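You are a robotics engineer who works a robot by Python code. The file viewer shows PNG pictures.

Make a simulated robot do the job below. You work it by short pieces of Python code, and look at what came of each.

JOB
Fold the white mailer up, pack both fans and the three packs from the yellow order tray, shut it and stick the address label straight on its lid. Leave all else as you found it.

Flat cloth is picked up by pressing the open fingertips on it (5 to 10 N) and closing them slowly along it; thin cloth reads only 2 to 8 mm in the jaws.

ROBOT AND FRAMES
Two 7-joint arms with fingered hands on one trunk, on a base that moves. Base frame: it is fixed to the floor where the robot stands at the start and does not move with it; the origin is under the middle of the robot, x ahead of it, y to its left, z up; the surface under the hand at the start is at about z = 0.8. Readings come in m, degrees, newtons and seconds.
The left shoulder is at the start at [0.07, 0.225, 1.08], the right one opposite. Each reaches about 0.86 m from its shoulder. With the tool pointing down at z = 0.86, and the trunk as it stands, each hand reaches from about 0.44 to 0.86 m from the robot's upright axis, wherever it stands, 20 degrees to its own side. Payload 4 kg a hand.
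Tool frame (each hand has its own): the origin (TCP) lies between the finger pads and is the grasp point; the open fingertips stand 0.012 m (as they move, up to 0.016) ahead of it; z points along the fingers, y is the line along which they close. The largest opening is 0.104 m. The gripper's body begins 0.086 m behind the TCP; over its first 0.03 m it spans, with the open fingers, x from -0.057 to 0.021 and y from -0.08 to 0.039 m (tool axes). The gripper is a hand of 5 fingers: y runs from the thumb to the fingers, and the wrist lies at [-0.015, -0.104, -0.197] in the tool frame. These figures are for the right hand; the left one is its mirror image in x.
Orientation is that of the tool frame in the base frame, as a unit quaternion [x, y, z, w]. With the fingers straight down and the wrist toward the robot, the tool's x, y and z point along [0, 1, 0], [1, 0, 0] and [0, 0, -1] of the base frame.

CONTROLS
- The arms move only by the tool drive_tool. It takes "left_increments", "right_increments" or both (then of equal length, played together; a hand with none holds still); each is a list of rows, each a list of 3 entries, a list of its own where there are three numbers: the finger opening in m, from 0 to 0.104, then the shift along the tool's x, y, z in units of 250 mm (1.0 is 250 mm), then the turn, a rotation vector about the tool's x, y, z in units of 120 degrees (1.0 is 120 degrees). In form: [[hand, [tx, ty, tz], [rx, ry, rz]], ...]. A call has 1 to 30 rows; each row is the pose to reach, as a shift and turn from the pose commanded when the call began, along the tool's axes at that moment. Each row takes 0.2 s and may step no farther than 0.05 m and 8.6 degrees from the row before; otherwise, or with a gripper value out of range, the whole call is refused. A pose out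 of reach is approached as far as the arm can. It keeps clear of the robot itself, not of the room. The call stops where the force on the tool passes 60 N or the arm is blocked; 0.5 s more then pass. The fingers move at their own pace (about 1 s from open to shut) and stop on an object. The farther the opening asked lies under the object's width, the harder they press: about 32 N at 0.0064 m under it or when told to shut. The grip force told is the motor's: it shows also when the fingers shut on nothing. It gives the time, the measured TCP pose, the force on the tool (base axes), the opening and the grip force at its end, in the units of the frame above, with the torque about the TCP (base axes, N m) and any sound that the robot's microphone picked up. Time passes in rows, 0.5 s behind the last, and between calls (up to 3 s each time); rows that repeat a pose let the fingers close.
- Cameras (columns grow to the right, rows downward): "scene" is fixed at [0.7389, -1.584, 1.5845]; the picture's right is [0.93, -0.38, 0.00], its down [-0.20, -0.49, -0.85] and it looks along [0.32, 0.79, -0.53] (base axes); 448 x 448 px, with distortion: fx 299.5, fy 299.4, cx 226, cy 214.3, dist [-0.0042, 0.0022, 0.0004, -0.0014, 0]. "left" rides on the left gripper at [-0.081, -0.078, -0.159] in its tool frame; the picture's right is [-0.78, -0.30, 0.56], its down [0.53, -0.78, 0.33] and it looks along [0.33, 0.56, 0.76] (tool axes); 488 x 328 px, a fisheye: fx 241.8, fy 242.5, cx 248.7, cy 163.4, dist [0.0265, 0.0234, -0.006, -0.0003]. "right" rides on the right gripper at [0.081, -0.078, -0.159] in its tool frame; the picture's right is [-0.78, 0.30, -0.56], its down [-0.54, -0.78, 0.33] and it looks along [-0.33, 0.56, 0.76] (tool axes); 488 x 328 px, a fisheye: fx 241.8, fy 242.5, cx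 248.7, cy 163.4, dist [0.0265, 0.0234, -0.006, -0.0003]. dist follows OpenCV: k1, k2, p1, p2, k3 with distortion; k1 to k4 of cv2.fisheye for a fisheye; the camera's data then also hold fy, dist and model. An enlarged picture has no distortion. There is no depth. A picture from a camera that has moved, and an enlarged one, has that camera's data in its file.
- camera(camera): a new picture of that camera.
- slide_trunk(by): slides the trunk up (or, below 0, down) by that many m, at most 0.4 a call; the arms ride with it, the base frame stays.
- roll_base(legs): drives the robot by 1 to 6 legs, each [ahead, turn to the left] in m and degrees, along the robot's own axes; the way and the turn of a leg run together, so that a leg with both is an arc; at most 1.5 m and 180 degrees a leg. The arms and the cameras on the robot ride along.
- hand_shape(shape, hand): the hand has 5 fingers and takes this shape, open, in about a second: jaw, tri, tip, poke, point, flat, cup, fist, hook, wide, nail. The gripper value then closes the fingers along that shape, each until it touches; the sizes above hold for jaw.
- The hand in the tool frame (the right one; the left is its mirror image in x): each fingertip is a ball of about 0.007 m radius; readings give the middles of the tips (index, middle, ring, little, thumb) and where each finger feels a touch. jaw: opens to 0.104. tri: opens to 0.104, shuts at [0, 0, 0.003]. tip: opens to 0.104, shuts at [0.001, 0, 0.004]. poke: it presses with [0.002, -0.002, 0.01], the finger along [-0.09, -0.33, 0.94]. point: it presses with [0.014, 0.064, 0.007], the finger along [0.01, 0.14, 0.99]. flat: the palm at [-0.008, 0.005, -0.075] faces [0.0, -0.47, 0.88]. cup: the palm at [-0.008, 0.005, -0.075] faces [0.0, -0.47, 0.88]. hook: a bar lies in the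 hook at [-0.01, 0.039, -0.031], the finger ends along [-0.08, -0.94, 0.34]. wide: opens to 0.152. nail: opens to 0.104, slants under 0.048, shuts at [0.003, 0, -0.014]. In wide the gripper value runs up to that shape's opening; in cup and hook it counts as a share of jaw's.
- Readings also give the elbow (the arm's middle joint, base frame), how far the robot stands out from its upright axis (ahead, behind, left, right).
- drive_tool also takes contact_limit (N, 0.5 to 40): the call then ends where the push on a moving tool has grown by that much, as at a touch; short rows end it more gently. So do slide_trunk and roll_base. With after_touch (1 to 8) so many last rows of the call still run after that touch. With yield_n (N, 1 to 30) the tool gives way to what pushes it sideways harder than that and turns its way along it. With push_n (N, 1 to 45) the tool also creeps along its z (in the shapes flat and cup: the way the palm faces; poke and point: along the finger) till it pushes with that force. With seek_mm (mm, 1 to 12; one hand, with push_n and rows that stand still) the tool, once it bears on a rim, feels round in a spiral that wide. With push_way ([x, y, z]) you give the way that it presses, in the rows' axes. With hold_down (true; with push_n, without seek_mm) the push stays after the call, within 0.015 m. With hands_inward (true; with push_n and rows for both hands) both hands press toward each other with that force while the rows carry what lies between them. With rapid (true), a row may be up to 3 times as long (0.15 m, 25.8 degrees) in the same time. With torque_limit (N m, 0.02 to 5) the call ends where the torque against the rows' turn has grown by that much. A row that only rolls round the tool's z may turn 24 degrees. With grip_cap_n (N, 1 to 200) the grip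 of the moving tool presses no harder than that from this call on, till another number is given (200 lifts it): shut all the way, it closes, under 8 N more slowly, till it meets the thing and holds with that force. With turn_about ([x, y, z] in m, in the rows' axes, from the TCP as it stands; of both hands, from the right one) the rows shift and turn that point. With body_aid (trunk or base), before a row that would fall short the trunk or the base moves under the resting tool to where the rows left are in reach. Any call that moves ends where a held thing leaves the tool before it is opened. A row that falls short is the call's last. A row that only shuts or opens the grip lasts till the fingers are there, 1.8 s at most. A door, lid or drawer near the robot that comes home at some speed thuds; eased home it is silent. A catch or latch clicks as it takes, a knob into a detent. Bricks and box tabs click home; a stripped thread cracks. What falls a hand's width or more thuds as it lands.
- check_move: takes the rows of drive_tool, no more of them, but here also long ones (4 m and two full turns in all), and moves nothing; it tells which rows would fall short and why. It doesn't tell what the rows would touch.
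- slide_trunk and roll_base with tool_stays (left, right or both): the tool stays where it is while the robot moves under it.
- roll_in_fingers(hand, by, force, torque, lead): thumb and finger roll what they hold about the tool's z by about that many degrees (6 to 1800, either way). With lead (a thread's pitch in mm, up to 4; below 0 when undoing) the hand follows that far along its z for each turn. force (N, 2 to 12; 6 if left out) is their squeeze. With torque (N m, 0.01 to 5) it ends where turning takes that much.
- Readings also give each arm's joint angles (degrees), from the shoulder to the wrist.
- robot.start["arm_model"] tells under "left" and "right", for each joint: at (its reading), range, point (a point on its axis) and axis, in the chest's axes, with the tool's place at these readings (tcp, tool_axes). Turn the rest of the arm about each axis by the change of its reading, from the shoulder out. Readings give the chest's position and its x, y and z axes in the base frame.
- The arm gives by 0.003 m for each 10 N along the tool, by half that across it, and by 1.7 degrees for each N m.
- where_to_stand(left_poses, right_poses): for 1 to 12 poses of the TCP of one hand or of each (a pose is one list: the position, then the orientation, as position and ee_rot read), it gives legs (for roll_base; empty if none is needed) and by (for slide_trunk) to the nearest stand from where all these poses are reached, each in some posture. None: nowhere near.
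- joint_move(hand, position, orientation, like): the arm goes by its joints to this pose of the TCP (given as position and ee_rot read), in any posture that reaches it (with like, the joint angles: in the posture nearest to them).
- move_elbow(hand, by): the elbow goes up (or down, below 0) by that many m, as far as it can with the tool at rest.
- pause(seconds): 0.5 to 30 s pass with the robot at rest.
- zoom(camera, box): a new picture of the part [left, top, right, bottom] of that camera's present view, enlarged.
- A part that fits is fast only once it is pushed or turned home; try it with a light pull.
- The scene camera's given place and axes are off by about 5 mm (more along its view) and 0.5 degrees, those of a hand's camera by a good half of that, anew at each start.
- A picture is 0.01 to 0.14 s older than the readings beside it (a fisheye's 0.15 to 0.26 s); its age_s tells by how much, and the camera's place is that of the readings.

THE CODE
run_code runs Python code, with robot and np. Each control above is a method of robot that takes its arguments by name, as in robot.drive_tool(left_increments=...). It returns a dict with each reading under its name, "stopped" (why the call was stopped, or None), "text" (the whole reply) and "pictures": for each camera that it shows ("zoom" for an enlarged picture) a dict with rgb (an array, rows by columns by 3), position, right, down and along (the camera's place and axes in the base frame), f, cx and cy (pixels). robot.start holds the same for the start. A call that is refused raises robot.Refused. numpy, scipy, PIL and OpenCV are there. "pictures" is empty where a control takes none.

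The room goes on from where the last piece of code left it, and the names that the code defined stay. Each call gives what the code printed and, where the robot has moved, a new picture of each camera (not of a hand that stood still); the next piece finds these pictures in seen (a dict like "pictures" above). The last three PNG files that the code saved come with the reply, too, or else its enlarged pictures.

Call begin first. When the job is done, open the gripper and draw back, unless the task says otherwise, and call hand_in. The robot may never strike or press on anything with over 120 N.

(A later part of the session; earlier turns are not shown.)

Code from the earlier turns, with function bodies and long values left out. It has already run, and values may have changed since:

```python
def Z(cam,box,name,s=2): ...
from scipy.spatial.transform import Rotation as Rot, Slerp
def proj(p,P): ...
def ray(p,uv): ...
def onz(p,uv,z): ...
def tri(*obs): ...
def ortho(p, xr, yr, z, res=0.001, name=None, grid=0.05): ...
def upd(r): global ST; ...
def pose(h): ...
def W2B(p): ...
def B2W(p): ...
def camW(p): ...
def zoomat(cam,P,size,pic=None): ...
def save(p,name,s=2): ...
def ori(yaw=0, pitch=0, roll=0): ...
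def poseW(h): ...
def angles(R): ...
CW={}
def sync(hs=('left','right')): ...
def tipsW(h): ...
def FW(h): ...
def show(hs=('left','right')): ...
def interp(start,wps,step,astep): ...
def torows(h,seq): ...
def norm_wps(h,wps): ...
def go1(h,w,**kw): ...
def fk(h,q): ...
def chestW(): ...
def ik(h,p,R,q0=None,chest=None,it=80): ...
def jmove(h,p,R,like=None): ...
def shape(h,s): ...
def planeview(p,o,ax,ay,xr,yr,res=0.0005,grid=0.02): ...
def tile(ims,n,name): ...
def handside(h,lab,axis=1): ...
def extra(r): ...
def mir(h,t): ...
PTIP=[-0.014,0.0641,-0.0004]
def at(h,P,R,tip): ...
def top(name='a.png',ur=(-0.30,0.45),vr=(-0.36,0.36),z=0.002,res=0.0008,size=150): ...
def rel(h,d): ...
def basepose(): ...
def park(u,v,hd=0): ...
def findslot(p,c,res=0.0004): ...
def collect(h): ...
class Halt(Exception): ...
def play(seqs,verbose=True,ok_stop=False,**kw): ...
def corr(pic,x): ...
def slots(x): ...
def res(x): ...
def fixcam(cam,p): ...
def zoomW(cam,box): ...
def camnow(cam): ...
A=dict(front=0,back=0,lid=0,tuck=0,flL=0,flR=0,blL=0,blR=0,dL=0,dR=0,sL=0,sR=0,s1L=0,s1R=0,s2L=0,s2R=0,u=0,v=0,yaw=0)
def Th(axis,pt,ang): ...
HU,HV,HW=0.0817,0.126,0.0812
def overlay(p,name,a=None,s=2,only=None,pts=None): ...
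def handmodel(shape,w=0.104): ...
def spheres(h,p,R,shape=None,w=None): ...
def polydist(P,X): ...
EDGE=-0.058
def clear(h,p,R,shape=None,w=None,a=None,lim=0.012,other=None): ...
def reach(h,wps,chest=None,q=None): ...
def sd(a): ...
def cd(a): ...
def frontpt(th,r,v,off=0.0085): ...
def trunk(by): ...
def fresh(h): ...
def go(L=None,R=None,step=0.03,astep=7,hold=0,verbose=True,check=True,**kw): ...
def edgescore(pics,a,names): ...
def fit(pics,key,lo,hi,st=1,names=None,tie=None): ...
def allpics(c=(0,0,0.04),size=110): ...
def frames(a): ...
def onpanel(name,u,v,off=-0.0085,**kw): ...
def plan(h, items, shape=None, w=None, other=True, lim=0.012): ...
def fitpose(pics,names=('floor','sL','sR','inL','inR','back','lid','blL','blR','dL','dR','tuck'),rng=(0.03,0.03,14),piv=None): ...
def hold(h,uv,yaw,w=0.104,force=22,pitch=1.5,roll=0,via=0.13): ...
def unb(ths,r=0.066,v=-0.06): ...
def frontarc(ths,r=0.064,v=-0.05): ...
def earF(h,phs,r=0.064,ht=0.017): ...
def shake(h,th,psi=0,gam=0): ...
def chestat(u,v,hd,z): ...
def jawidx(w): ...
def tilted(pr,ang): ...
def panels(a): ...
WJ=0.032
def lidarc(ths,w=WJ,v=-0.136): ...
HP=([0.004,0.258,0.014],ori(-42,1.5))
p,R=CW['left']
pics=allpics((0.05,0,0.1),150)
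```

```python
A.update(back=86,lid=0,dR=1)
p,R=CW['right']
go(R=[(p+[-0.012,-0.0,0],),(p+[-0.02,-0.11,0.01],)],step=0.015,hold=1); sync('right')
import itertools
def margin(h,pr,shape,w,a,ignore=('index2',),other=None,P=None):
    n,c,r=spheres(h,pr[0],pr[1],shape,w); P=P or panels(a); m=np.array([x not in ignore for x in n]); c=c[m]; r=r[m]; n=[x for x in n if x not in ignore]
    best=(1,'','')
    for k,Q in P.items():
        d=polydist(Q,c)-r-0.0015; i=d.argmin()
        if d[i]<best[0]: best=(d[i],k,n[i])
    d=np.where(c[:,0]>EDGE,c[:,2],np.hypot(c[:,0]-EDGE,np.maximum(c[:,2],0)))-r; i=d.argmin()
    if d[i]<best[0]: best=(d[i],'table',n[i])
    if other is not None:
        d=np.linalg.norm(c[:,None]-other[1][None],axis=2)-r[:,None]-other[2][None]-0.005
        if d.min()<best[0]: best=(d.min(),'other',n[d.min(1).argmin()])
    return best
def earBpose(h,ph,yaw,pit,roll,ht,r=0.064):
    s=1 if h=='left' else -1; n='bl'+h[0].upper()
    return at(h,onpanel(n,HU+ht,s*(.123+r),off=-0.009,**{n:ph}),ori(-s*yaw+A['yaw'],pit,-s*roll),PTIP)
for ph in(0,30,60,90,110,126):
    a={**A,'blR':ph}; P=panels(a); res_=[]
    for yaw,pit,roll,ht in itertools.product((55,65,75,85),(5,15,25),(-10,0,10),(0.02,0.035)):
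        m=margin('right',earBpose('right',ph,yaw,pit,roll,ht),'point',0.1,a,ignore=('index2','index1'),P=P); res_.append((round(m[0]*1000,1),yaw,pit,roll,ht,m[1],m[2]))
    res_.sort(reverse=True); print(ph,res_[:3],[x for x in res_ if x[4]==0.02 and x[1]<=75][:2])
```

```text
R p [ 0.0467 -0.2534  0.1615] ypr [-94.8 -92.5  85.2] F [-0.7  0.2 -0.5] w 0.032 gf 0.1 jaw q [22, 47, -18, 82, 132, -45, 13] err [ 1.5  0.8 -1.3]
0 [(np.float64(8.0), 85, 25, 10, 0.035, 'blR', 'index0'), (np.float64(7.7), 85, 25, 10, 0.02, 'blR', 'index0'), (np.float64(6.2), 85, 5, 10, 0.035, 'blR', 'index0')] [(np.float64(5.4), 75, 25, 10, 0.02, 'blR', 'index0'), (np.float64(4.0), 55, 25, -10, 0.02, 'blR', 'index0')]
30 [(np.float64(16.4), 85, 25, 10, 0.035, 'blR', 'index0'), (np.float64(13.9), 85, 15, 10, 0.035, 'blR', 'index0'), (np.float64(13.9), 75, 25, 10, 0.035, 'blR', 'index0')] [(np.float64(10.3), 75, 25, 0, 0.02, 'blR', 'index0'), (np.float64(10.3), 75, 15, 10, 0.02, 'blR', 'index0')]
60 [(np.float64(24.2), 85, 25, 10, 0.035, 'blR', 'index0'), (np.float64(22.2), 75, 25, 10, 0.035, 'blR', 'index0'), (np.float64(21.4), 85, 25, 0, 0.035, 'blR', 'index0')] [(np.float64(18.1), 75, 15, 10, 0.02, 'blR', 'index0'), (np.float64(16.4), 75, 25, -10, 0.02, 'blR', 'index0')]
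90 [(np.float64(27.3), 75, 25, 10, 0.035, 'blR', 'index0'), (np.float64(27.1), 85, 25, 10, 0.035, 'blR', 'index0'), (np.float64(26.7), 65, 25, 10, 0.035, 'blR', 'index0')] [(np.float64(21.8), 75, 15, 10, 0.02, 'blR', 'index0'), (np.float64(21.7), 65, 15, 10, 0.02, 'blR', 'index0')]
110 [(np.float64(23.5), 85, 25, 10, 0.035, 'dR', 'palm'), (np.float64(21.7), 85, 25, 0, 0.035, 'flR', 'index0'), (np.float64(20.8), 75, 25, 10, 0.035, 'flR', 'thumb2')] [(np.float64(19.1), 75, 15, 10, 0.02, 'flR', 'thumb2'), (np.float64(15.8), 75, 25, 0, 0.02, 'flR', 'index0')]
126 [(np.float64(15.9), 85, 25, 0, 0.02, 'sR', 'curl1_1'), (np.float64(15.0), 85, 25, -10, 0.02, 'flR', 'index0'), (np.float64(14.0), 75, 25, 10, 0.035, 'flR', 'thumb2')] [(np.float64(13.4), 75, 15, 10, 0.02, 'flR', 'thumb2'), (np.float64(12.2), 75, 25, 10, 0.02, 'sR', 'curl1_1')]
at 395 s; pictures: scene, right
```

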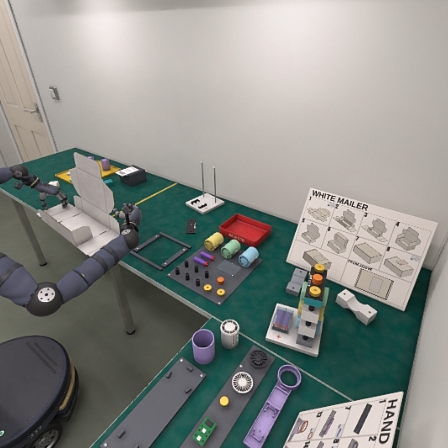

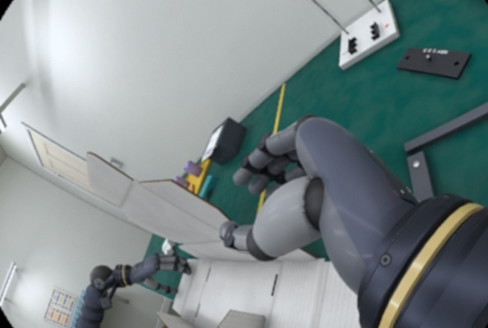

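```python
def release(h,up=0.11):
    go1(h,[rel(h,[0,0,0.028])],step=0.01,hold=1,verbose=False); sync(h)
    p,R=CW[h]; go1(h,[([p[0],p[1],up],)],verbose=False)
print(clear('left',[-0.02,0.035,0.014],ori(-58,1.5),'jaw',0.104,lim=0.02),reach('left',[([-0.02,0.035,0.014],ori(-58,1.5))]))
release('left',0.12)
go(L=([-0.025,0.2,0.125],ori(-58,1.5),0.104),verbose=False)
hold('left',(-0.021,0.035),-58,via=0.125)
go(R=[([0.05,-0.30,0.14],ori(70,15,10))],hold=1,verbose=False); shape('right','point'); sync('right')
pics=allpics((0.0,0,0.08),130); fitpose(pics,names=('floor','sL','sR','inL','inR','front','back'),rng=(0.003,0.003,1)); fit(pics,'back',78,96,1,names=['back','blL','blR','lid'])
def earB(h,phs): 
    n='bl'+h[0].upper()
    return [(ph,earBpose(h,ph,np.interp(ph,[0,60,126],[80,76,74]),np.interp(ph,[0,126],[15,16]),10,np.interp(ph,[90,126],[0.02,0.026])),{n:max(ph,0)}) for ph in phs]
wp=plan('right',earB('right',[-15,0,20,40,60,80,100,113,125]))
overlay(pics[2],'a.png')
```

```text
{'floor': ('thumb2', 1), 'back': ('little2', 11), 'table': ('thumb2', 2)} [([48, 30, -58, 98, 59, -63, -5], 0.0)]
  touch left [None, [0.0094, 0.0612, 0.0105], None, None, [-0.0024, -0.0665, 0.006]]
L p [-0.0199  0.0363  0.0116] ypr [-58.2   2.1   0.3] F [-3.2  4.6 24.4] w 0.095 gf 0.1 jaw q [48, 30, -58, 98, 58, -62, -5] err [0. 0. 0.]
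[[0.005, -0.016, 0.011], [0.021, -0.008, 0.01], [0.035, -0.0, 0.014], [0.046, 0.011, 0.032], [-0.052, 0.088, 0.009]]
  >> left_touch: [-, [0.0087, 0.0623, 0.0114], -, -, [-0.0032, -0.0666, 0.0072]]
[(-4736, array([-2.0700e-02, -1.1000e-03, -3.7362e+00])), (-4733, array([-2.0600e-02, -1.0000e-03, -3.6979e+00])), (-4728, array([-2.0600e-02, -1.3000e-03, -3.6201e+00]))]
back [(84.0, 2075), (86.0, 2072), (94.0, 1290)] med 1429
-15 [56, 30, -38, 38, 100, -85, -79]  {'table': ('index2', 10)}
0 [52, 33, -37, 47, 101, -84, -76]  {'blR': ('index1', 0)}
20 [46, 38, -35, 59, 102, -81, -70]  {'blR': ('index2', 1)}
40 [41, 41, -34, 69, 103, -77, -65]  {'blR': ('index2', 2)}
60 [37, 43, -34, 76, 102, -73, -60]  {'blR': ('index2', 2)}
80 [35, 44, -34, 81, 101, -70, -56]  {'blR': ('index2', 2)}
100 [35, 43, -35, 84, 99, -68, -52]  {'blR': ('index2', 2)}
113 [36, 41, -36, 85, 97, -67, -50]  {'blR': ('index2', 2)}
125 [37, 40, -37, 85, 96, -66, -49]  {'blR': ('index2', 2)}
at 415 s; pictures: scene, right, left, a.png
```

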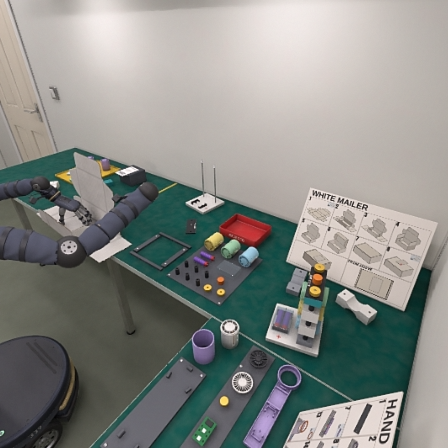

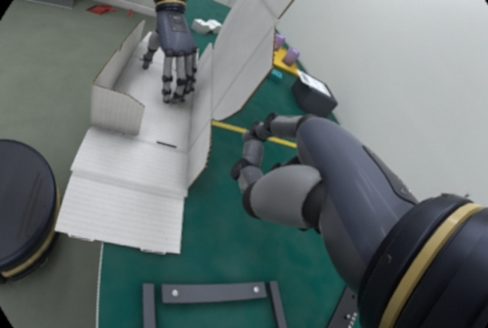

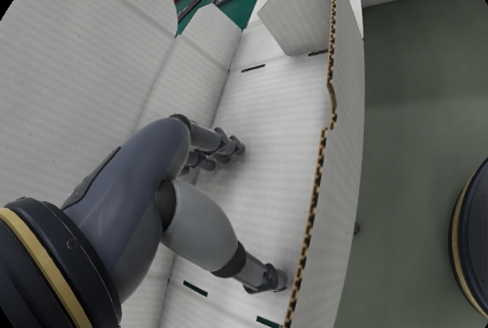

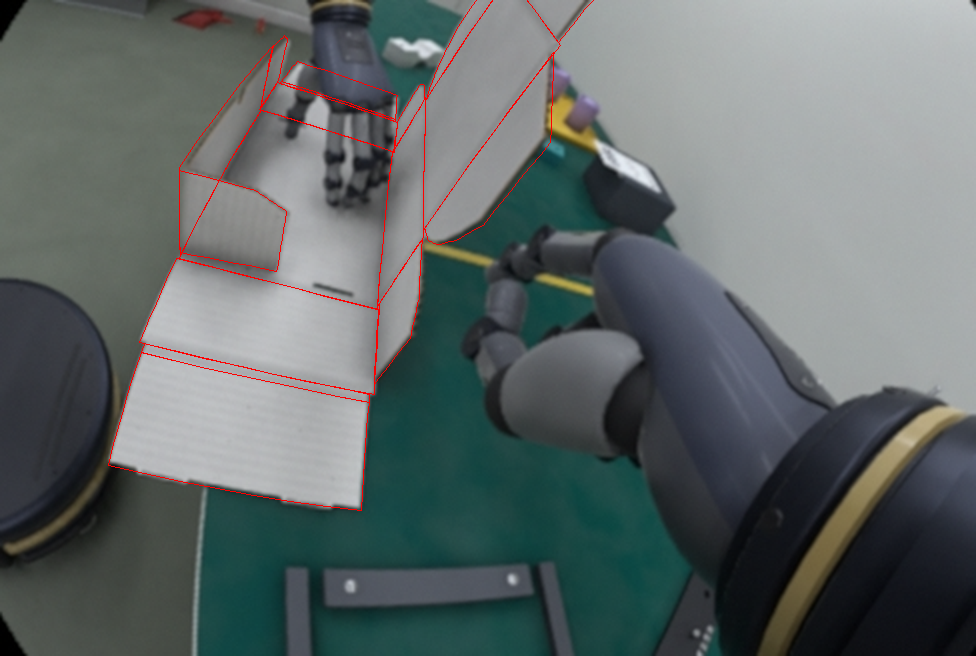

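```python
A['back']=86
wp=[x[1] for x in earB('right',[-15,0,20,40,60,80,100,113,125])]
go(R=[(wp[0][0]+[0,-0.05,0.03],wp[0][1]),(wp[0][0]+[0,-0.03,0.003],wp[0][1])],step=0.02,hold=2); sync('right')
go(R=wp[:1],step=0.01,hold=1,verbose=False); sync('right')
go(R=wp[1:4],step=0.007,hold=3); print(tipsW('right')[0].round(4))
assert np.linalg.norm(FW('right'))<4
go(R=wp[4:],step=0.007,hold=5); print(tipsW('right')[0].round(4))
pics=allpics((0.0,0,0.08),130); fit(pics,'blR',100,150); overlay(pics[1],'a.png')
go(R=[x[1] for x in earB('right',[113,100,85,70])],step=0.012,hold=1,verbose=False)
go(R=[rel('right',[0,-0.04,0.015]),([-0.03,-0.27,0.12],ori(55,0))],hold=2); sync('right')
pics=allpics((0.0,0,0.08),130); fit(pics,'blR',60,120); fit(pics,'back',78,100,1,names=['back','blL','blR','lid']); overlay(pics[1],'b.png'); overlay(pics[2],'c.png')
```

```text
R p [ 0.0704 -0.2835  0.0031] ypr [76.4 14.7 10.1] F [-0.2  0.8 -0.4] w 0.0961 gf 0.0 point q [58, 30, -36, 32, 98, -89, -84] err [-1.  -0.7  0.3]
  touch right [[0.019, 0.0687, 0.0055], None, None, None, None]
R p [ 0.0091 -0.2462  0.0068] ypr [73.6 15.2  9.9] F [-0.  -0.6 -0.5] w 0.0 gf 0.0 point q [40, 41, -33, 68, 102, -78, -65] err [-0.4 -2.2  3.1]
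[ 0.016  -0.1849  0.0252]
  touch right [[0.0109, 0.0704, 0.0044], None, None, None, None]
R p [-0.0125 -0.1593  0.0133] ypr [70.5 16.1 10. ] F [ 0.  -0.7 -0.1] w 0.0 gf 0.0 point q [36, 40, -36, 85, 96, -67, -49] err [-1.  -1.5  2.9]
[-0.002  -0.0988  0.0326]
blR [(126.0, 285), (132.0, 278), (136.0, 264)] med 247
R p [-0.0302 -0.2722  0.1236] ypr [54.8 -0.   0. ] F [-0.3  0.4 -1. ] w 0.0 gf 0.1 point q [44, 58, -34, 104, 86, -75, -23] err [-0.2 -2.2  3.6]
blR [(96.0, 339), (108.0, 284), (90.0, 284)] med 256
back [(98.0, 931)] med 986
at 439 s; pictures: scene, right, a.png, b.png, c.png
```

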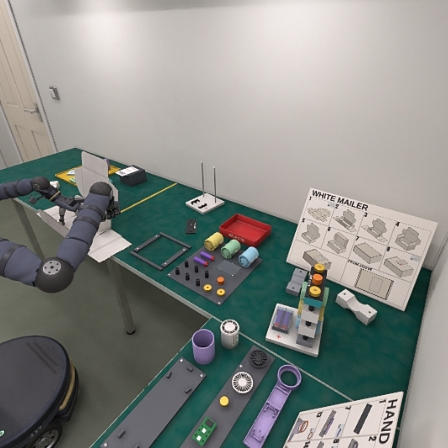

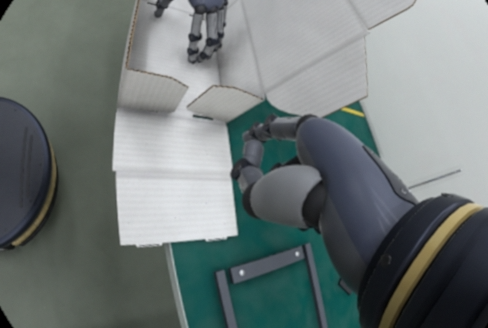

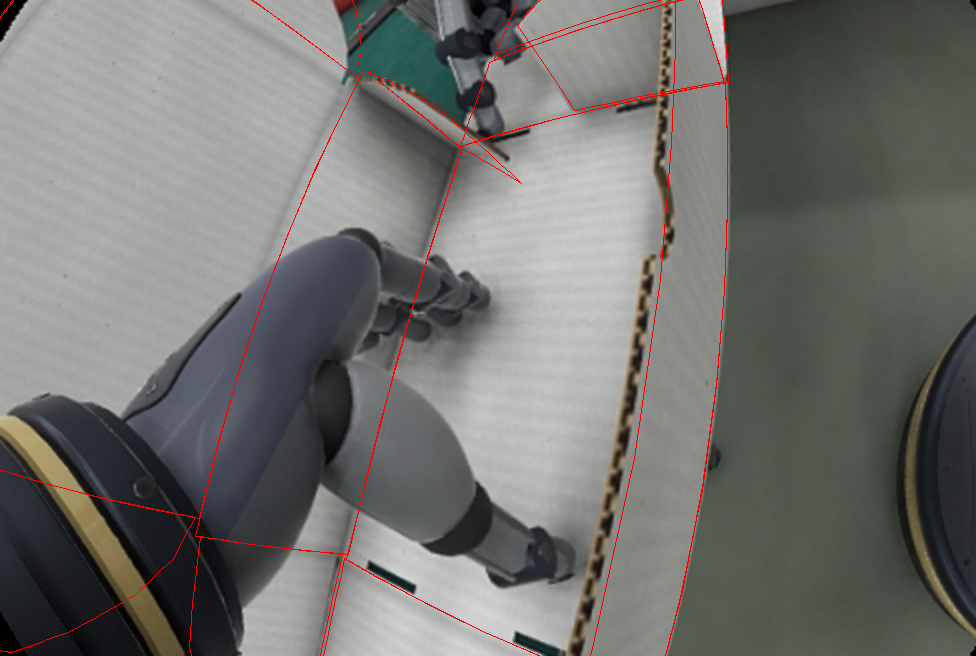

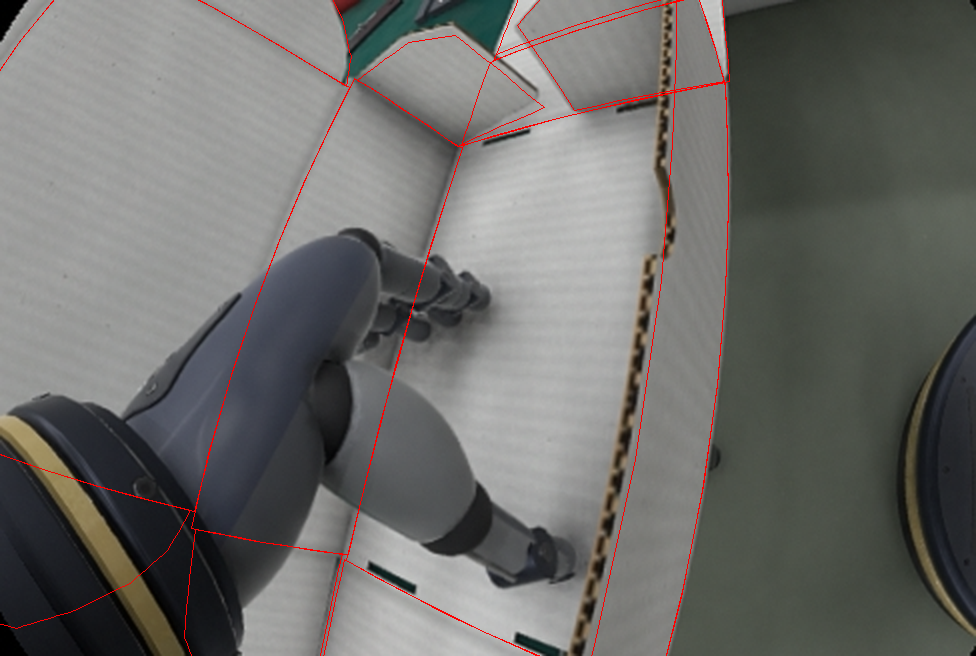

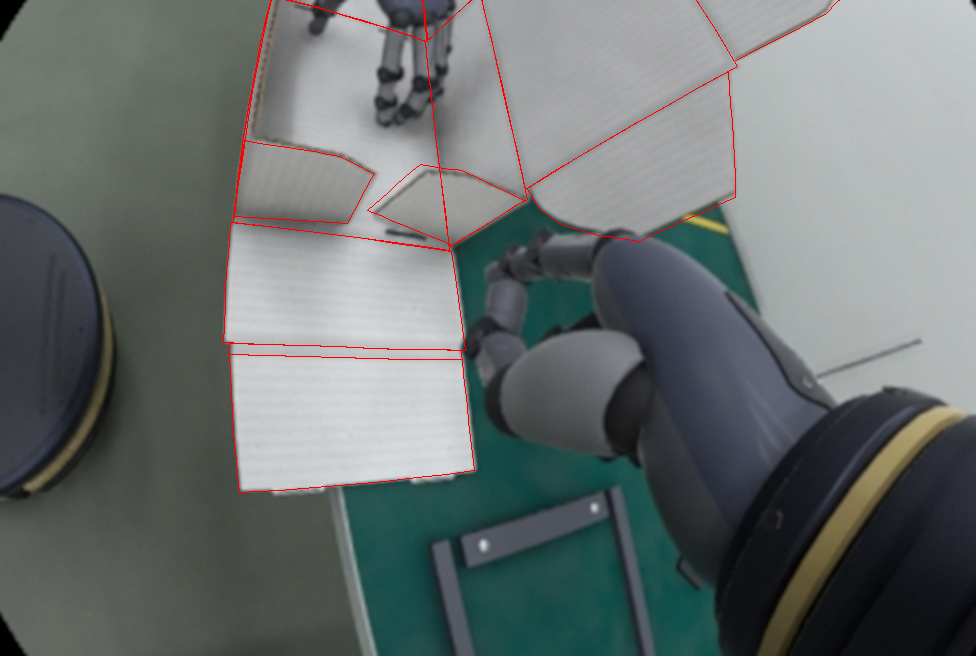

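```python
A['blR']=90
fit(pics,'back',65,95,1,names=['back','blL','blR','lid']); fit(pics,'blR',75,105); fit(pics,'lid',-10,10,1,names=['lid','dL','dR','tuck']); fit(pics,'front',75,100); fit(pics,'flR',75,105)
upd(robot.pause(seconds=15)); pics=allpics((0.0,0,0.08),130); fit(pics,'back',65,95,1,names=['back','blL','blR','lid'])
overlay(pics[1],'b.png'); overlay(pics[2],'c.png'); print(panels(A)['blR'].round(3))
```

```text
back [(77.0, 1806), (91.0, 938)] med 1233
blR [(91.0, 537), (82.0, 387), (77.0, 385)] med 374
lid [(2.0, 1813)] med 1050
front [(88.0, 1721), (90.0, 1572), (78.0, 1218)] med 1055
flR [(94.0, 325), (82.0, 194)] med 222
back [(75.0, 1890), (77.0, 1849), (91.0, 910)] med 1263
[[ 0.054 -0.129  0.004]
 [-0.021 -0.123  0.024]
 [-0.006 -0.124  0.082]
 [ 0.02  -0.126  0.087]
 [ 0.073 -0.131  0.077]]
at 459 s; pictures: scene, b.png, c.png
```

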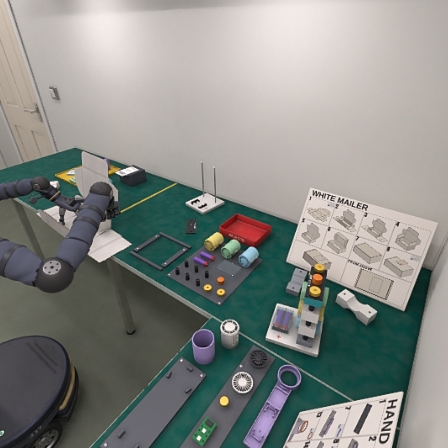

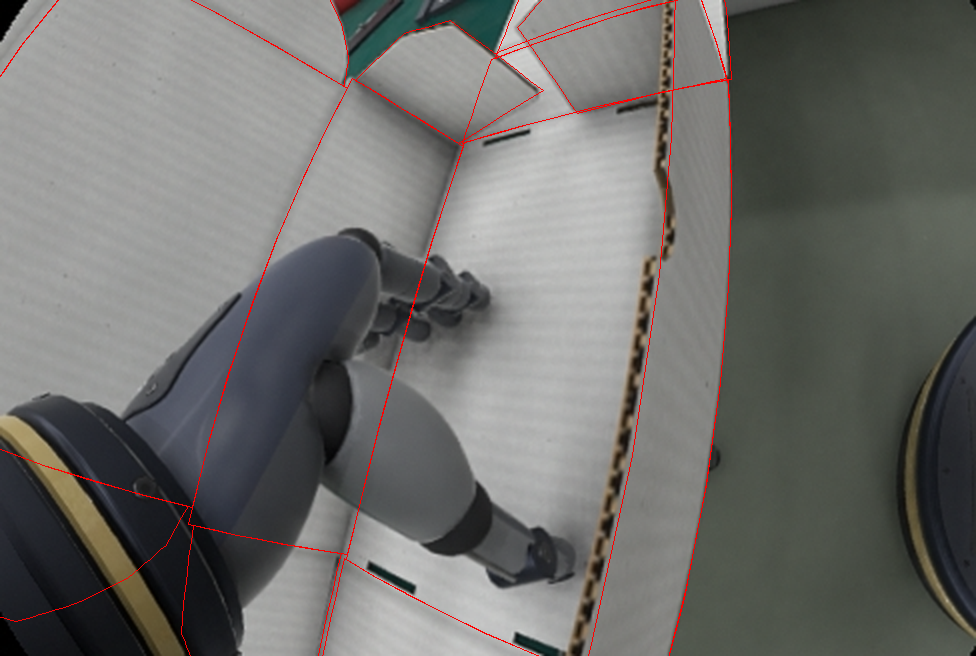

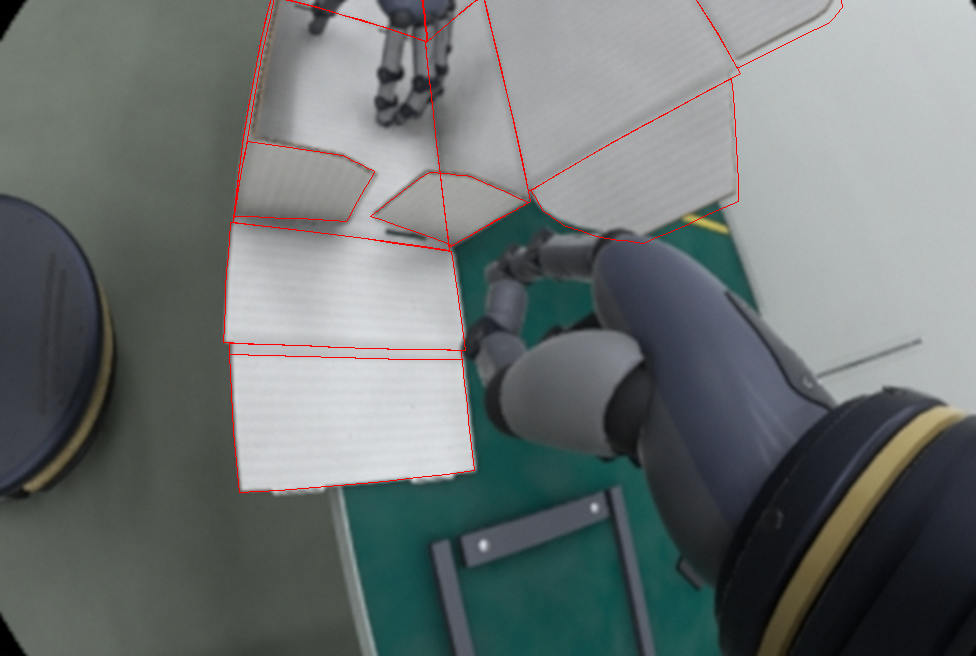

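```python
A.update(back=77,lid=0)
def nudge(h,ths,r=0.16,v=0.165):
    s=1 if h=='left' else -1
    return [(t,at(h,onpanel('d'+h[0].upper(),HU+r,s*v,back=t,lid=0),ori(-s*85+A['yaw'],45,-s*8),PTIP),{'back':max(t,A['back'])}) for t in ths]
wp=plan('right',nudge('right',[70,77,85,94])); print(clear('left',*poseW('left'),a=dict(A,back=91)))
go(R=[(wp[0][0]+[-0.06,-0.08,0.0],wp[0][1]),(wp[0][0]+[0,-0.06,0],wp[0][1])],hold=1); sync('right')
go(R=wp,step=0.01,hold=8)
pics=allpics((0.0,0,0.08),130); fit(pics,'back',70,100,1,names=['back','blL','blR','lid'])
go(R=wp[::-1][1:],step=0.008,hold=3)
pics=allpics((0.0,0,0.08),130); fit(pics,'back',70,100,1,names=['back','blL','blR','lid']); overlay(pics[1],'b.png')
```

```text
70 [65, 23, -27, 16, 115, -95, -93] 0.013 {}
77 [59, 26, -25, 29, 117, -93, -87]  {'dR': ('index1', -2)}
85 [51, 30, -23, 44, 119, -89, -80]  {'dR': ('index1', -1)}
94 [45, 33, -22, 55, 120, -86, -76]  {'dR': ('index2', 0)}
{'floor': ('thumb2', -3), 'back': ('little2', 8), 'table': ('thumb2', -1)}
Traceback (most recent call last):
  File "code54", line 7, in <module>
    go(R=[(wp[0][0]+[-0.06,-0.08,0.0],wp[0][1]),(wp[0][0]+[0,-0.06,0],wp[0][1])],hold=1); sync('right')
    ~~^^^^^^^^^^^^^^^^^^^^^^^^^^^^^^^^^^^^^^^^^^^^^^^^^^^^^^^^^^^^^^^^^^^^^^^^^^^^^^^^^^
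  File "code25", line 10, in go
    if e>0.002: raise Halt('IK %s %s %s %s %s'%(h,x[0].round(3),angles(x[1]),q,e))
                ^^^^^^^^^^^^^^^^^^^^^^^^^^^^^^^^^^^^^^^^^^^^^^^^^^^^^^^^^^^^^^^^^^
Halt: IK right [ 0.092 -0.288  0.101] [81.3 45.   8. ] [64, 29, -24, 17, 114, -101, -93] 0.014
at 459 s; pictures: none, as the robot has not moved
```

```python
def nudge(h,ths,r=0.125,v=0.16):
    s=1 if h=='left' else -1
    return [(t,at(h,onpanel('d'+h[0].upper(),HU+r,s*v,back=t,lid=0),ori(-s*74+A['yaw'],40,-s*10),PTIP),{'back':max(t,A['back'])}) for t in ths]
wp=plan('right',nudge('right',[70,77,85,94]))
go(R=[(wp[0][0]+[-0.07,-0.07,0.01],wp[0][1]),(wp[0][0]+[-0.012,-0.04,0],wp[0][1])],hold=1); sync('right')
go(R=wp,step=0.01,hold=8)
pics=allpics((0.0,0,0.08),130); fit(pics,'back',70,100,1,names=['back','blL','blR','lid'])
go(R=wp[::-1][1:],step=0.008,hold=3)
pics=allpics((0.0,0,0.08),130); fit(pics,'back',70,100,1,names=['back','blL','blR','lid']); overlay(pics[1],'b.png')
```

```text
70 [47, 31, -25, 50, 116, -76, -76]  {'dR': ('index0', 8)}
77 [43, 34, -24, 56, 116, -75, -73]  {'dR': ('index1', -6)}
85 [40, 36, -23, 63, 117, -73, -71]  {'dR': ('index1', -4)}
94 [35, 38, -22, 70, 118, -71, -69]  {'dR': ('index1', -2)}
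R p [ 0.077  -0.2547  0.0709] ypr [70.8 40.1 10.3] F [-0.4 -0.3 -0.1] w 0.0 gf 0.1 point q [46, 35, -24, 48, 118, -80, -78] err [-1.   3.  -1.4]
  touch right [[0.0186, 0.0604, 0.0002], None, None, None, None]
R p [ 0.0403 -0.2151  0.0813] ypr [70.  40.1 10.1] F [ 0.7 -0.3  0.5] w 0.0 gf 0.0 point q [35, 39, -22, 70, 118, -70, -69] err [ 1.2 -0.7 -1.4]
back [(92.0, 2250), (82.0, 1160), (74.0, 927)] med 1190
R p [ 0.0901 -0.2201  0.0717] ypr [70.1 40.1 10. ] F [-0.4 -0.1 -0.4] w 0.0 gf 0.0 point q [46, 32, -25, 50, 116, -76, -76] err [ 0.  -2.5 -0.6]
back [(85.0, 2327)] med 1215
at 475 s; pictures: scene, right, b.png
```

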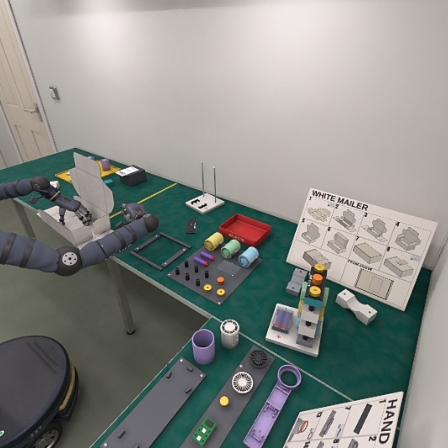

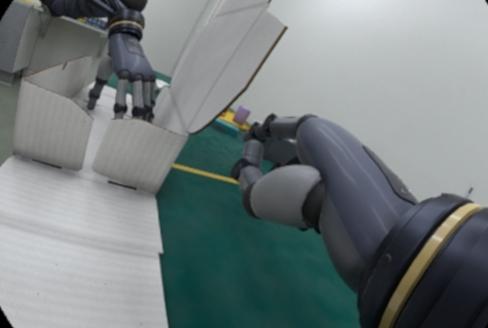

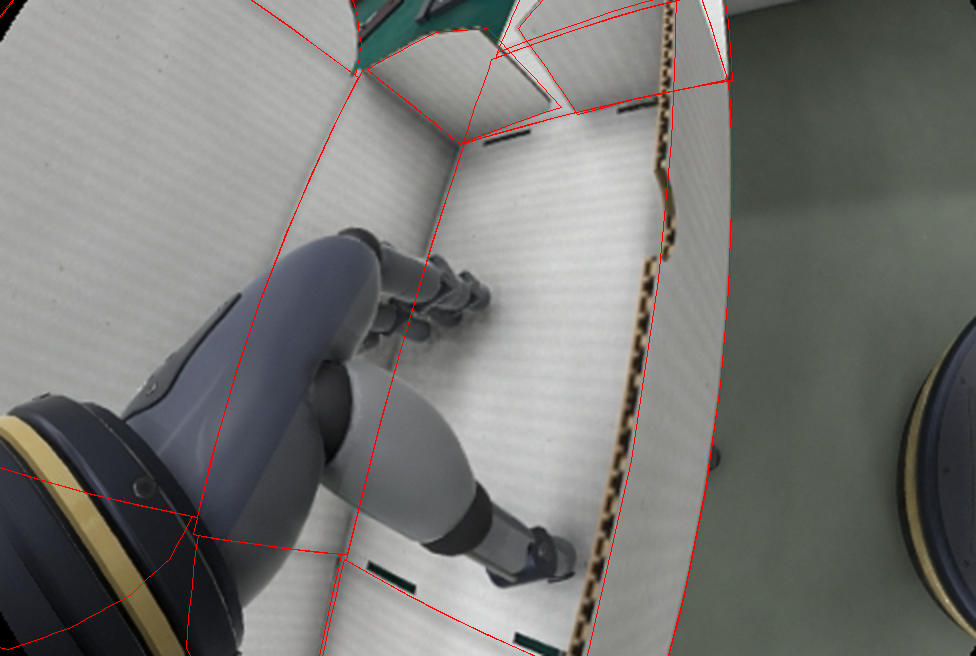

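```python
A.update(back=85,blR=90,flR=93,front=87)
go(R=[(wp[0][0]+[-0.012,-0.05,0],wp[0][1]),(wp[0][0]+[-0.10,-0.07,0.03],wp[0][1]),([-0.05,-0.22,0.14],ori(55,1.5))],hold=1,verbose=False); shape('right','jaw')
release('left',0.125)
go(L=[([-0.05,0.24,0.13],ori(-40,0))],verbose=False); shape('left','point'); sync()
print(clear('right',[-0.024,-0.03,0.014],ori(55,1.5),'jaw',0.104,lim=0.02))
hold('right',(-0.024,-0.03),55,via=0.125)
pics=allpics((0.0,0,0.08),130); fitpose(pics,names=('floor','sL','sR','inL','inR','front','back'),rng=(0.004,0.004,1)); fit(pics,'back',72,96,1,names=['back','blL','blR','lid']); fit(pics,'front',75,100)
overlay(pics[1],'a.png'); overlay(pics[2],'b.png')
def earF(h,phs,r=0.064,ht=0.017):
    s=1 if h=='left' else -1; n='fl'+h[0].upper(); out=[]
    for ph in phs:
        R=ori(-s*np.interp(ph,[0,45,90,130],[10,35,60,76])+A['yaw'],6)
        out.append((ph,at(h,onpanel(n,-HU-ht,s*(.123+r),off=-0.009,**{n:ph}),R,PTIP),{n:max(ph,0)}))
    return out
wp=plan('left',earF('left',[-18,0,20,40,60,80,100,113,124]))
```

```text
>> left_touch: [-, [0.0094, 0.0622, 0.0113], -, -, [-0.0042, -0.0665, 0.0069]]
{'floor': ('thumb2', 1), 'back': ('little2', 12), 'table': ('thumb2', 2)}
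  touch right [None, [-0.0076, 0.0609, 0.0107], None, None, [-0.0004, -0.063, 0.0049]]
R p [-0.0217 -0.0292  0.0116] ypr [55.   2.3 -0.6] F [-1.8 -3.8 21.7] w 0.0988 gf 0.0 jaw q [45, 29, -56, 100, 52, -64, 0] err [0. 0. 0.]
[[0.007, 0.022, 0.011], [0.021, 0.012, 0.01], [0.034, 0.004, 0.014], [0.045, -0.009, 0.033], [-0.056, -0.079, 0.008]]
[(-5127, array([-1.9500e-02,  1.3000e-03, -3.7003e+00])), (-5123, array([-1.9600e-02,  1.4000e-03, -3.6861e+00])), (-5109, array([-1.950e-02,  2.300e-03, -3.739e+00]))]
back [(86.0, 2140)] med 1371
front [(87.0, 1715), (89.0, 1675), (79.0, 1365)] med 1250
-18 [11, 71, -46, 142, 15, -60, 60]  {}
0 [14, 70, -46, 139, 19, -59, 58]  {'flL': ('index2', 2), 'sL': ('index2', 11)}
20 [21, 72, -47, 131, 34, -46, 40]  {'flL': ('index2', 2), 'sL': ('index2', 9)}
40 [30, 70, -52, 123, 53, -41, 17]  {'flL': ('index2', 2), 'sL': ('index2', 10)}
60 [37, 66, -55, 114, 72, -42, -7]  {'flL': ('index2', 2), 'sL': ('index2', 11)}
80 [42, 60, -56, 106, 85, -47, -27]  {'flL': ('index2', 2), 'sL': ('index2', 12)}
100 [46, 55, -57, 99, 91, -53, -39]  {'flL': ('index2', 2)}
113 [47, 52, -57, 96, 94, -56, -45]  {'floor': ('index2', 12), 'flL': ('index2', 2)}
124 [48, 49, -58, 94, 95, -59, -49]  {'floor': ('index2', 12), 'flL': ('index2', 2)}
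at 497 s; pictures: scene, right, left, a.png, b.png
```

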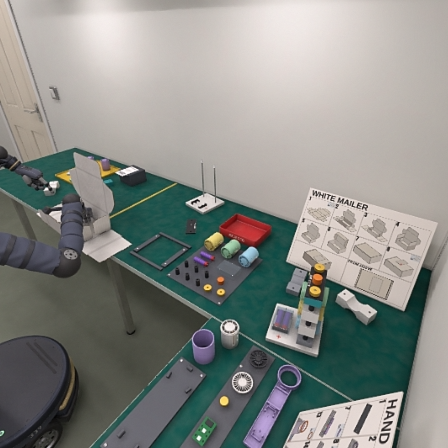

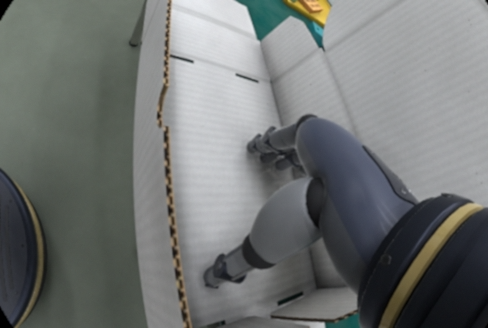

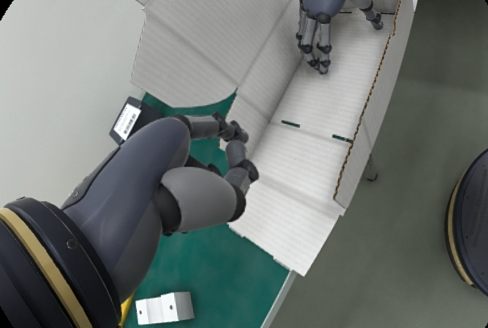

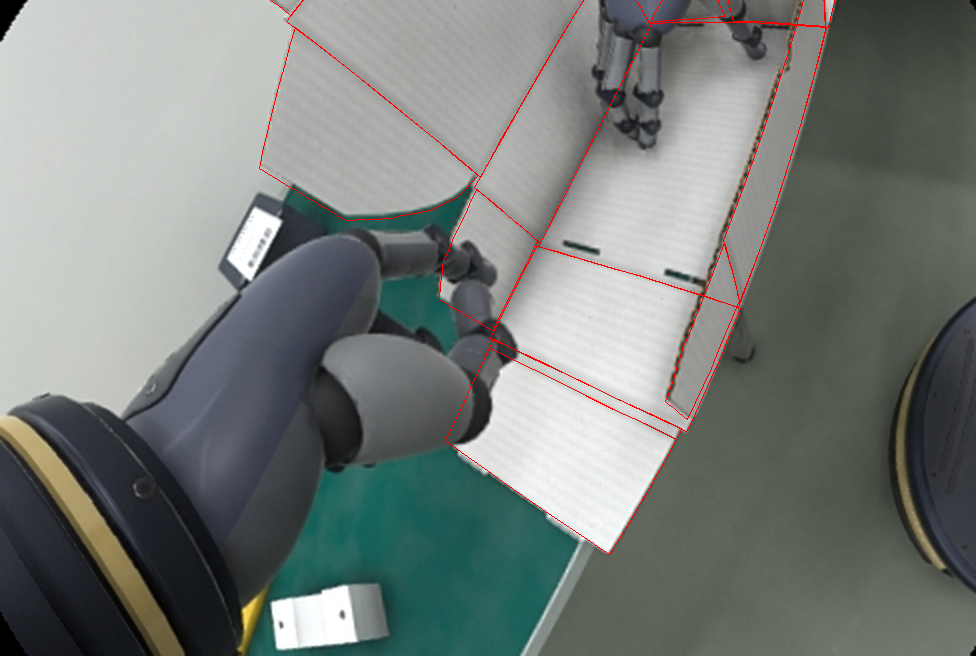

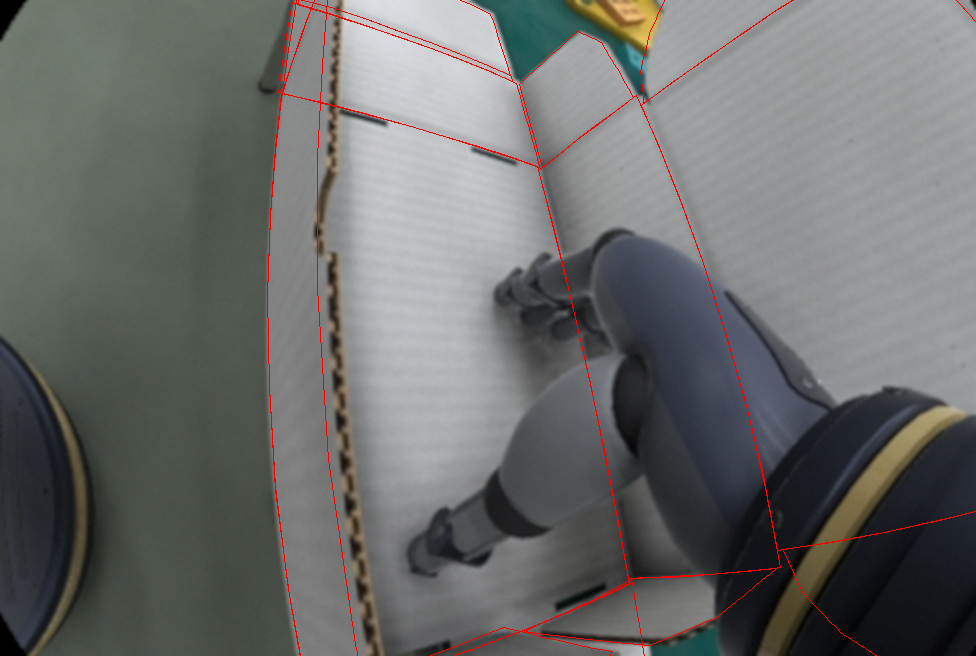

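```python
A['front']=89
def earF(h,phs,r=0.064,ht=0.016):
    s=1 if h=='left' else -1; n='fl'+h[0].upper(); out=[]
    for ph in phs:
        R=ori(-s*np.interp(ph,[0,45,90,130],[30,44,60,74])+A['yaw'],6)
        out.append((ph,at(h,onpanel(n,-HU-ht,s*(.123+r),off=-0.009,**{n:ph}),R,PTIP),{n:max(ph,0)}))
    return out
wp=plan('left',earF('left',[-14,0,20,40,60,80,100,113,123]))
go(L=[(wp[0][0]+[0.03,0.06,0.07],wp[0][1]),(wp[0][0]+[0.005,0.05,0.012],wp[0][1])],step=0.02,hold=2); sync('left')
go(L=wp[:1],step=0.01,hold=1,verbose=False); sync('left')
go(L=wp[1:4],step=0.007,hold=3); print(tipsW('left')[0].round(4))
assert np.linalg.norm(FW('left'))<4
go(L=wp[4:],step=0.007,hold=5); print(tipsW('left')[0].round(4))
go(L=[x[1] for x in earF('left',[113,100,85,70])],step=0.012,hold=1,verbose=False)
go(L=[rel('left',[0,0.04,0.015]),([-0.03,0.27,0.12],ori(-55,0))],hold=2); sync('left')
pics=allpics((0.0,0,0.08),130); A['flL']=90; fit(pics,'front',70,100); fit(pics,'flL',60,120); overlay(pics[1],'b.png'); overlay(pics[2],'c.png')
```

```text
-14 [14, 79, -44, 133, 41, -37, 29]  {}
0 [16, 77, -44, 130, 45, -38, 25]  {'flL': ('index2', 2), 'sL': ('index2', 10)}
20 [23, 74, -47, 123, 60, -37, 7]  {'flL': ('index2', 2), 'sL': ('index2', 8)}
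40 [30, 69, -49, 116, 72, -41, -8]  {'flL': ('index2', 2), 'sL': ('index2', 8), 'table': ('index2', 10)}
60 [35, 63, -50, 109, 80, -45, -21]  {'flL': ('index2', 2), 'sL': ('index2', 9), 'table': ('index2', 10)}
80 [39, 58, -51, 104, 85, -51, -31]  {'flL': ('index2', 2), 'sL': ('index2', 9), 'table': ('index2', 10)}
100 [42, 53, -52, 99, 89, -55, -39]  {'floor': ('index2', 9), 'flL': ('index2', 2), 'sL': ('index2', 9), 'table': ('index2', 10)}
113 [43, 50, -52, 97, 90, -58, -43]  {'floor': ('index2', 9), 'flL': ('index2', 2), 'table': ('index2', 10)}
123 [44, 48, -53, 96, 91, -60, -46]  {'floor': ('index2', 9), 'flL': ('index2', 2), 'table': ('index2', 10)}
L p [-0.1536  0.2894  0.0222] ypr [-33.7   6.   -0.1] F [ 0.3 -0.7  0.2] w 0.0957 gf 0.1 point q [17, 89, -48, 129, 54, -26, 20] err [0.3 1.7 0.9]
  touch left [[-0.0101, 0.0698, 0.0052], None, None, None, None]
L p [-0.0913  0.2373  0.0103] ypr [-46.1   6.3   0.3] F [-0.8  0.1  0.4] w 0.0 gf 0.1 point q [31, 70, -51, 116, 71, -39, -8] err [-1.6 -0.2  0. ]
[-0.0593  0.1823  0.0167]
  touch left [[-0.0187, 0.0681, 0.0047], None, None, None, None]
L p [-0.0379  0.1649  0.009 ] ypr [-75.    6.    0.3] F [0.1 1.1 0.9] w 0.0 gf 0.1 point q [45, 49, -55, 95, 92, -59, -46] err [ 1.4  1.5 -1.7]
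[-0.0365  0.1012  0.015 ]
L p [-0.0309  0.27    0.1189] ypr [-54.6  -0.2   0.4] F [-0.4 -0.2 -0.9] w 0.0 gf 0.1 point q [54, 63, -49, 103, 90, -67, -24] err [-0.9  0.  -1.1]
front [(87.0, 1497), (79.0, 1335), (94.0, 1030)] med 1028
flL [(85.0, 469), (89.0, 401), (95.0, 331)] med 287
at 518 s; pictures: scene, right, left, b.png, c.png
```

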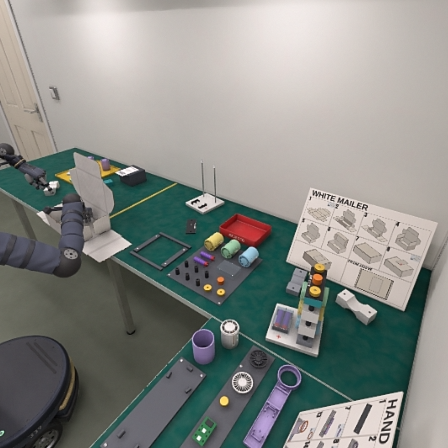

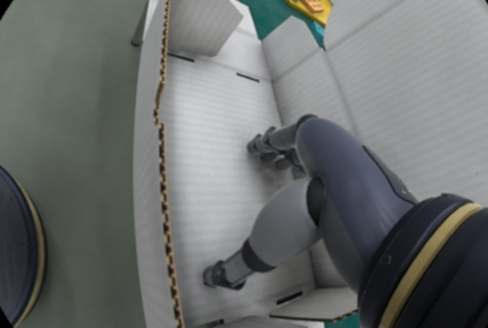

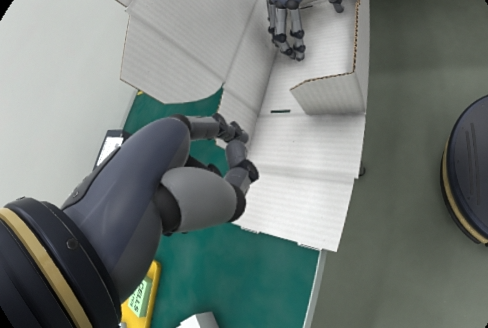

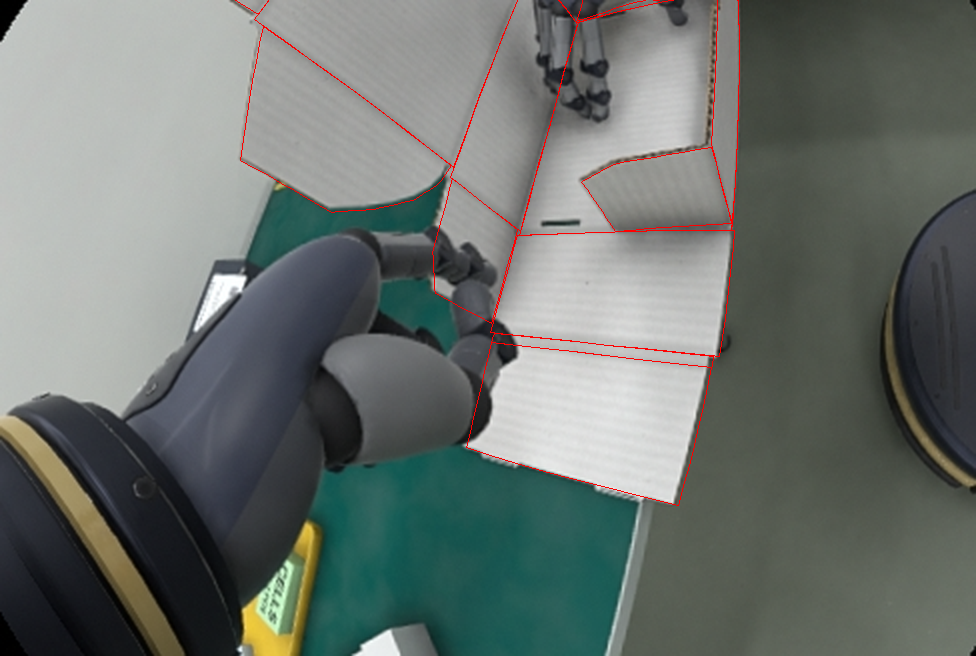

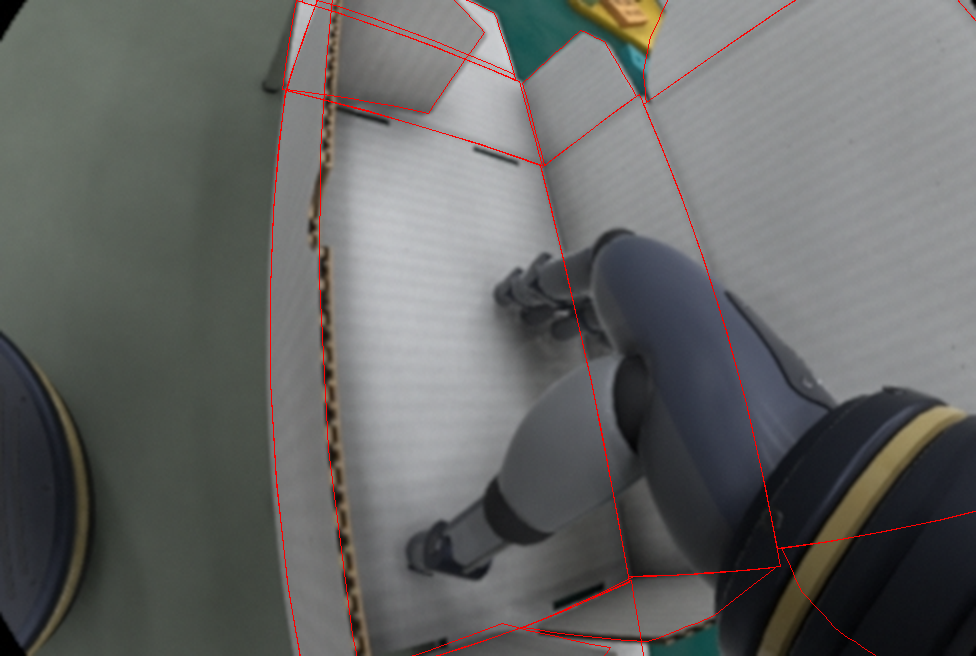

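```python
def earB(h,phs): 
    n='bl'+h[0].upper()
    return [(ph,earBpose(h,ph,np.interp(ph,[0,60,126],[76,74,76]),np.interp(ph,[0,90,126],[15,13,12]),np.interp(ph,[60,110],[10,5]),0.018),{n:max(ph,0)}) for ph in phs]
wp=plan('left',earB('left',[-15,0,20,40,60,80,100,113,123]))
go(L=[(wp[0][0]+[-0.03,0.06,0.06],wp[0][1]),(wp[0][0]+[-0.005,0.03,0.005],wp[0][1])],step=0.02,hold=2); sync('left')
go(L=wp[:1],step=0.01,hold=1,verbose=False); sync('left')
go(L=wp[1:4],step=0.007,hold=3); print(tipsW('left')[0].round(4))
assert np.linalg.norm(FW('left'))<4
go(L=wp[4:],step=0.007,hold=5); print(tipsW('left')[0].round(4))
go(L=[x[1] for x in earB('left',[113,100,85,72])],step=0.012,hold=1,verbose=False)
go(L=[rel('left',[0,0.04,0.015]),([-0.03,0.27,0.12],ori(-55,0))],hold=2); sync('left')
pics=allpics((0.0,0,0.08),130); A['blL']=88; fit(pics,'back',65,100,1,names=['back','blL','blR','lid']); fit(pics,'blL',60,120); overlay(pics[1],'b.png'); overlay(pics[2],'c.png')
```

```text
-15 [67, 21, -50, 17, 107, -87, -91] 0.012 {'table': ('index2', 9)}
0 [68, 21, -50, 13, 107, -89, -93]  {'blL': ('index1', 0), 'sL': ('index2', 11), 'table': ('index2', 10)}
20 [59, 31, -48, 39, 108, -84, -81]  {'blL': ('index2', 1), 'sL': ('index2', 10)}
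40 [54, 36, -48, 52, 109, -80, -75]  {'blL': ('index2', 2), 'sL': ('index2', 12)}
60 [50, 40, -48, 62, 108, -77, -69]  {'blL': ('index2', 2)}
80 [48, 41, -48, 69, 107, -73, -66]  {'blL': ('index2', 2)}
100 [48, 41, -49, 73, 105, -70, -64]  {'blL': ('index2', 2)}
113 [48, 40, -50, 74, 103, -69, -63]  {'flL': ('thumb2', 10), 'blL': ('index2', 2)}
123 [49, 38, -50, 74, 102, -69, -62]  {'flL': ('thumb2', 9), 'blL': ('index2', 2)}
Traceback (most recent call last):
  File "code58", line 6, in <module>
    go(L=[(wp[0][0]+[-0.03,0.06,0.06],wp[0][1]),(wp[0][0]+[-0.005,0.03,0.005],wp[0][1])],step=0.02,hold=2); sync('left')
    ~~^^^^^^^^^^^^^^^^^^^^^^^^^^^^^^^^^^^^^^^^^^^^^^^^^^^^^^^^^^^^^^^^^^^^^^^^^^^^^^^^^^^^^^^^^^^^^^^^^^^^
  File "code25", line 10, in go
    if e>0.002: raise Halt('IK %s %s %s %s %s'%(h,x[0].round(3),angles(x[1]),q,e))
                ^^^^^^^^^^^^^^^^^^^^^^^^^^^^^^^^^^^^^^^^^^^^^^^^^^^^^^^^^^^^^^^^^^
Halt: IK left [0.089 0.277 0.017] [-79.7  15.  -10. ] [68, 25, -48, 17, 106, -91, -92] 0.008
at 518 s; pictures: none, as the robot has not moved
```

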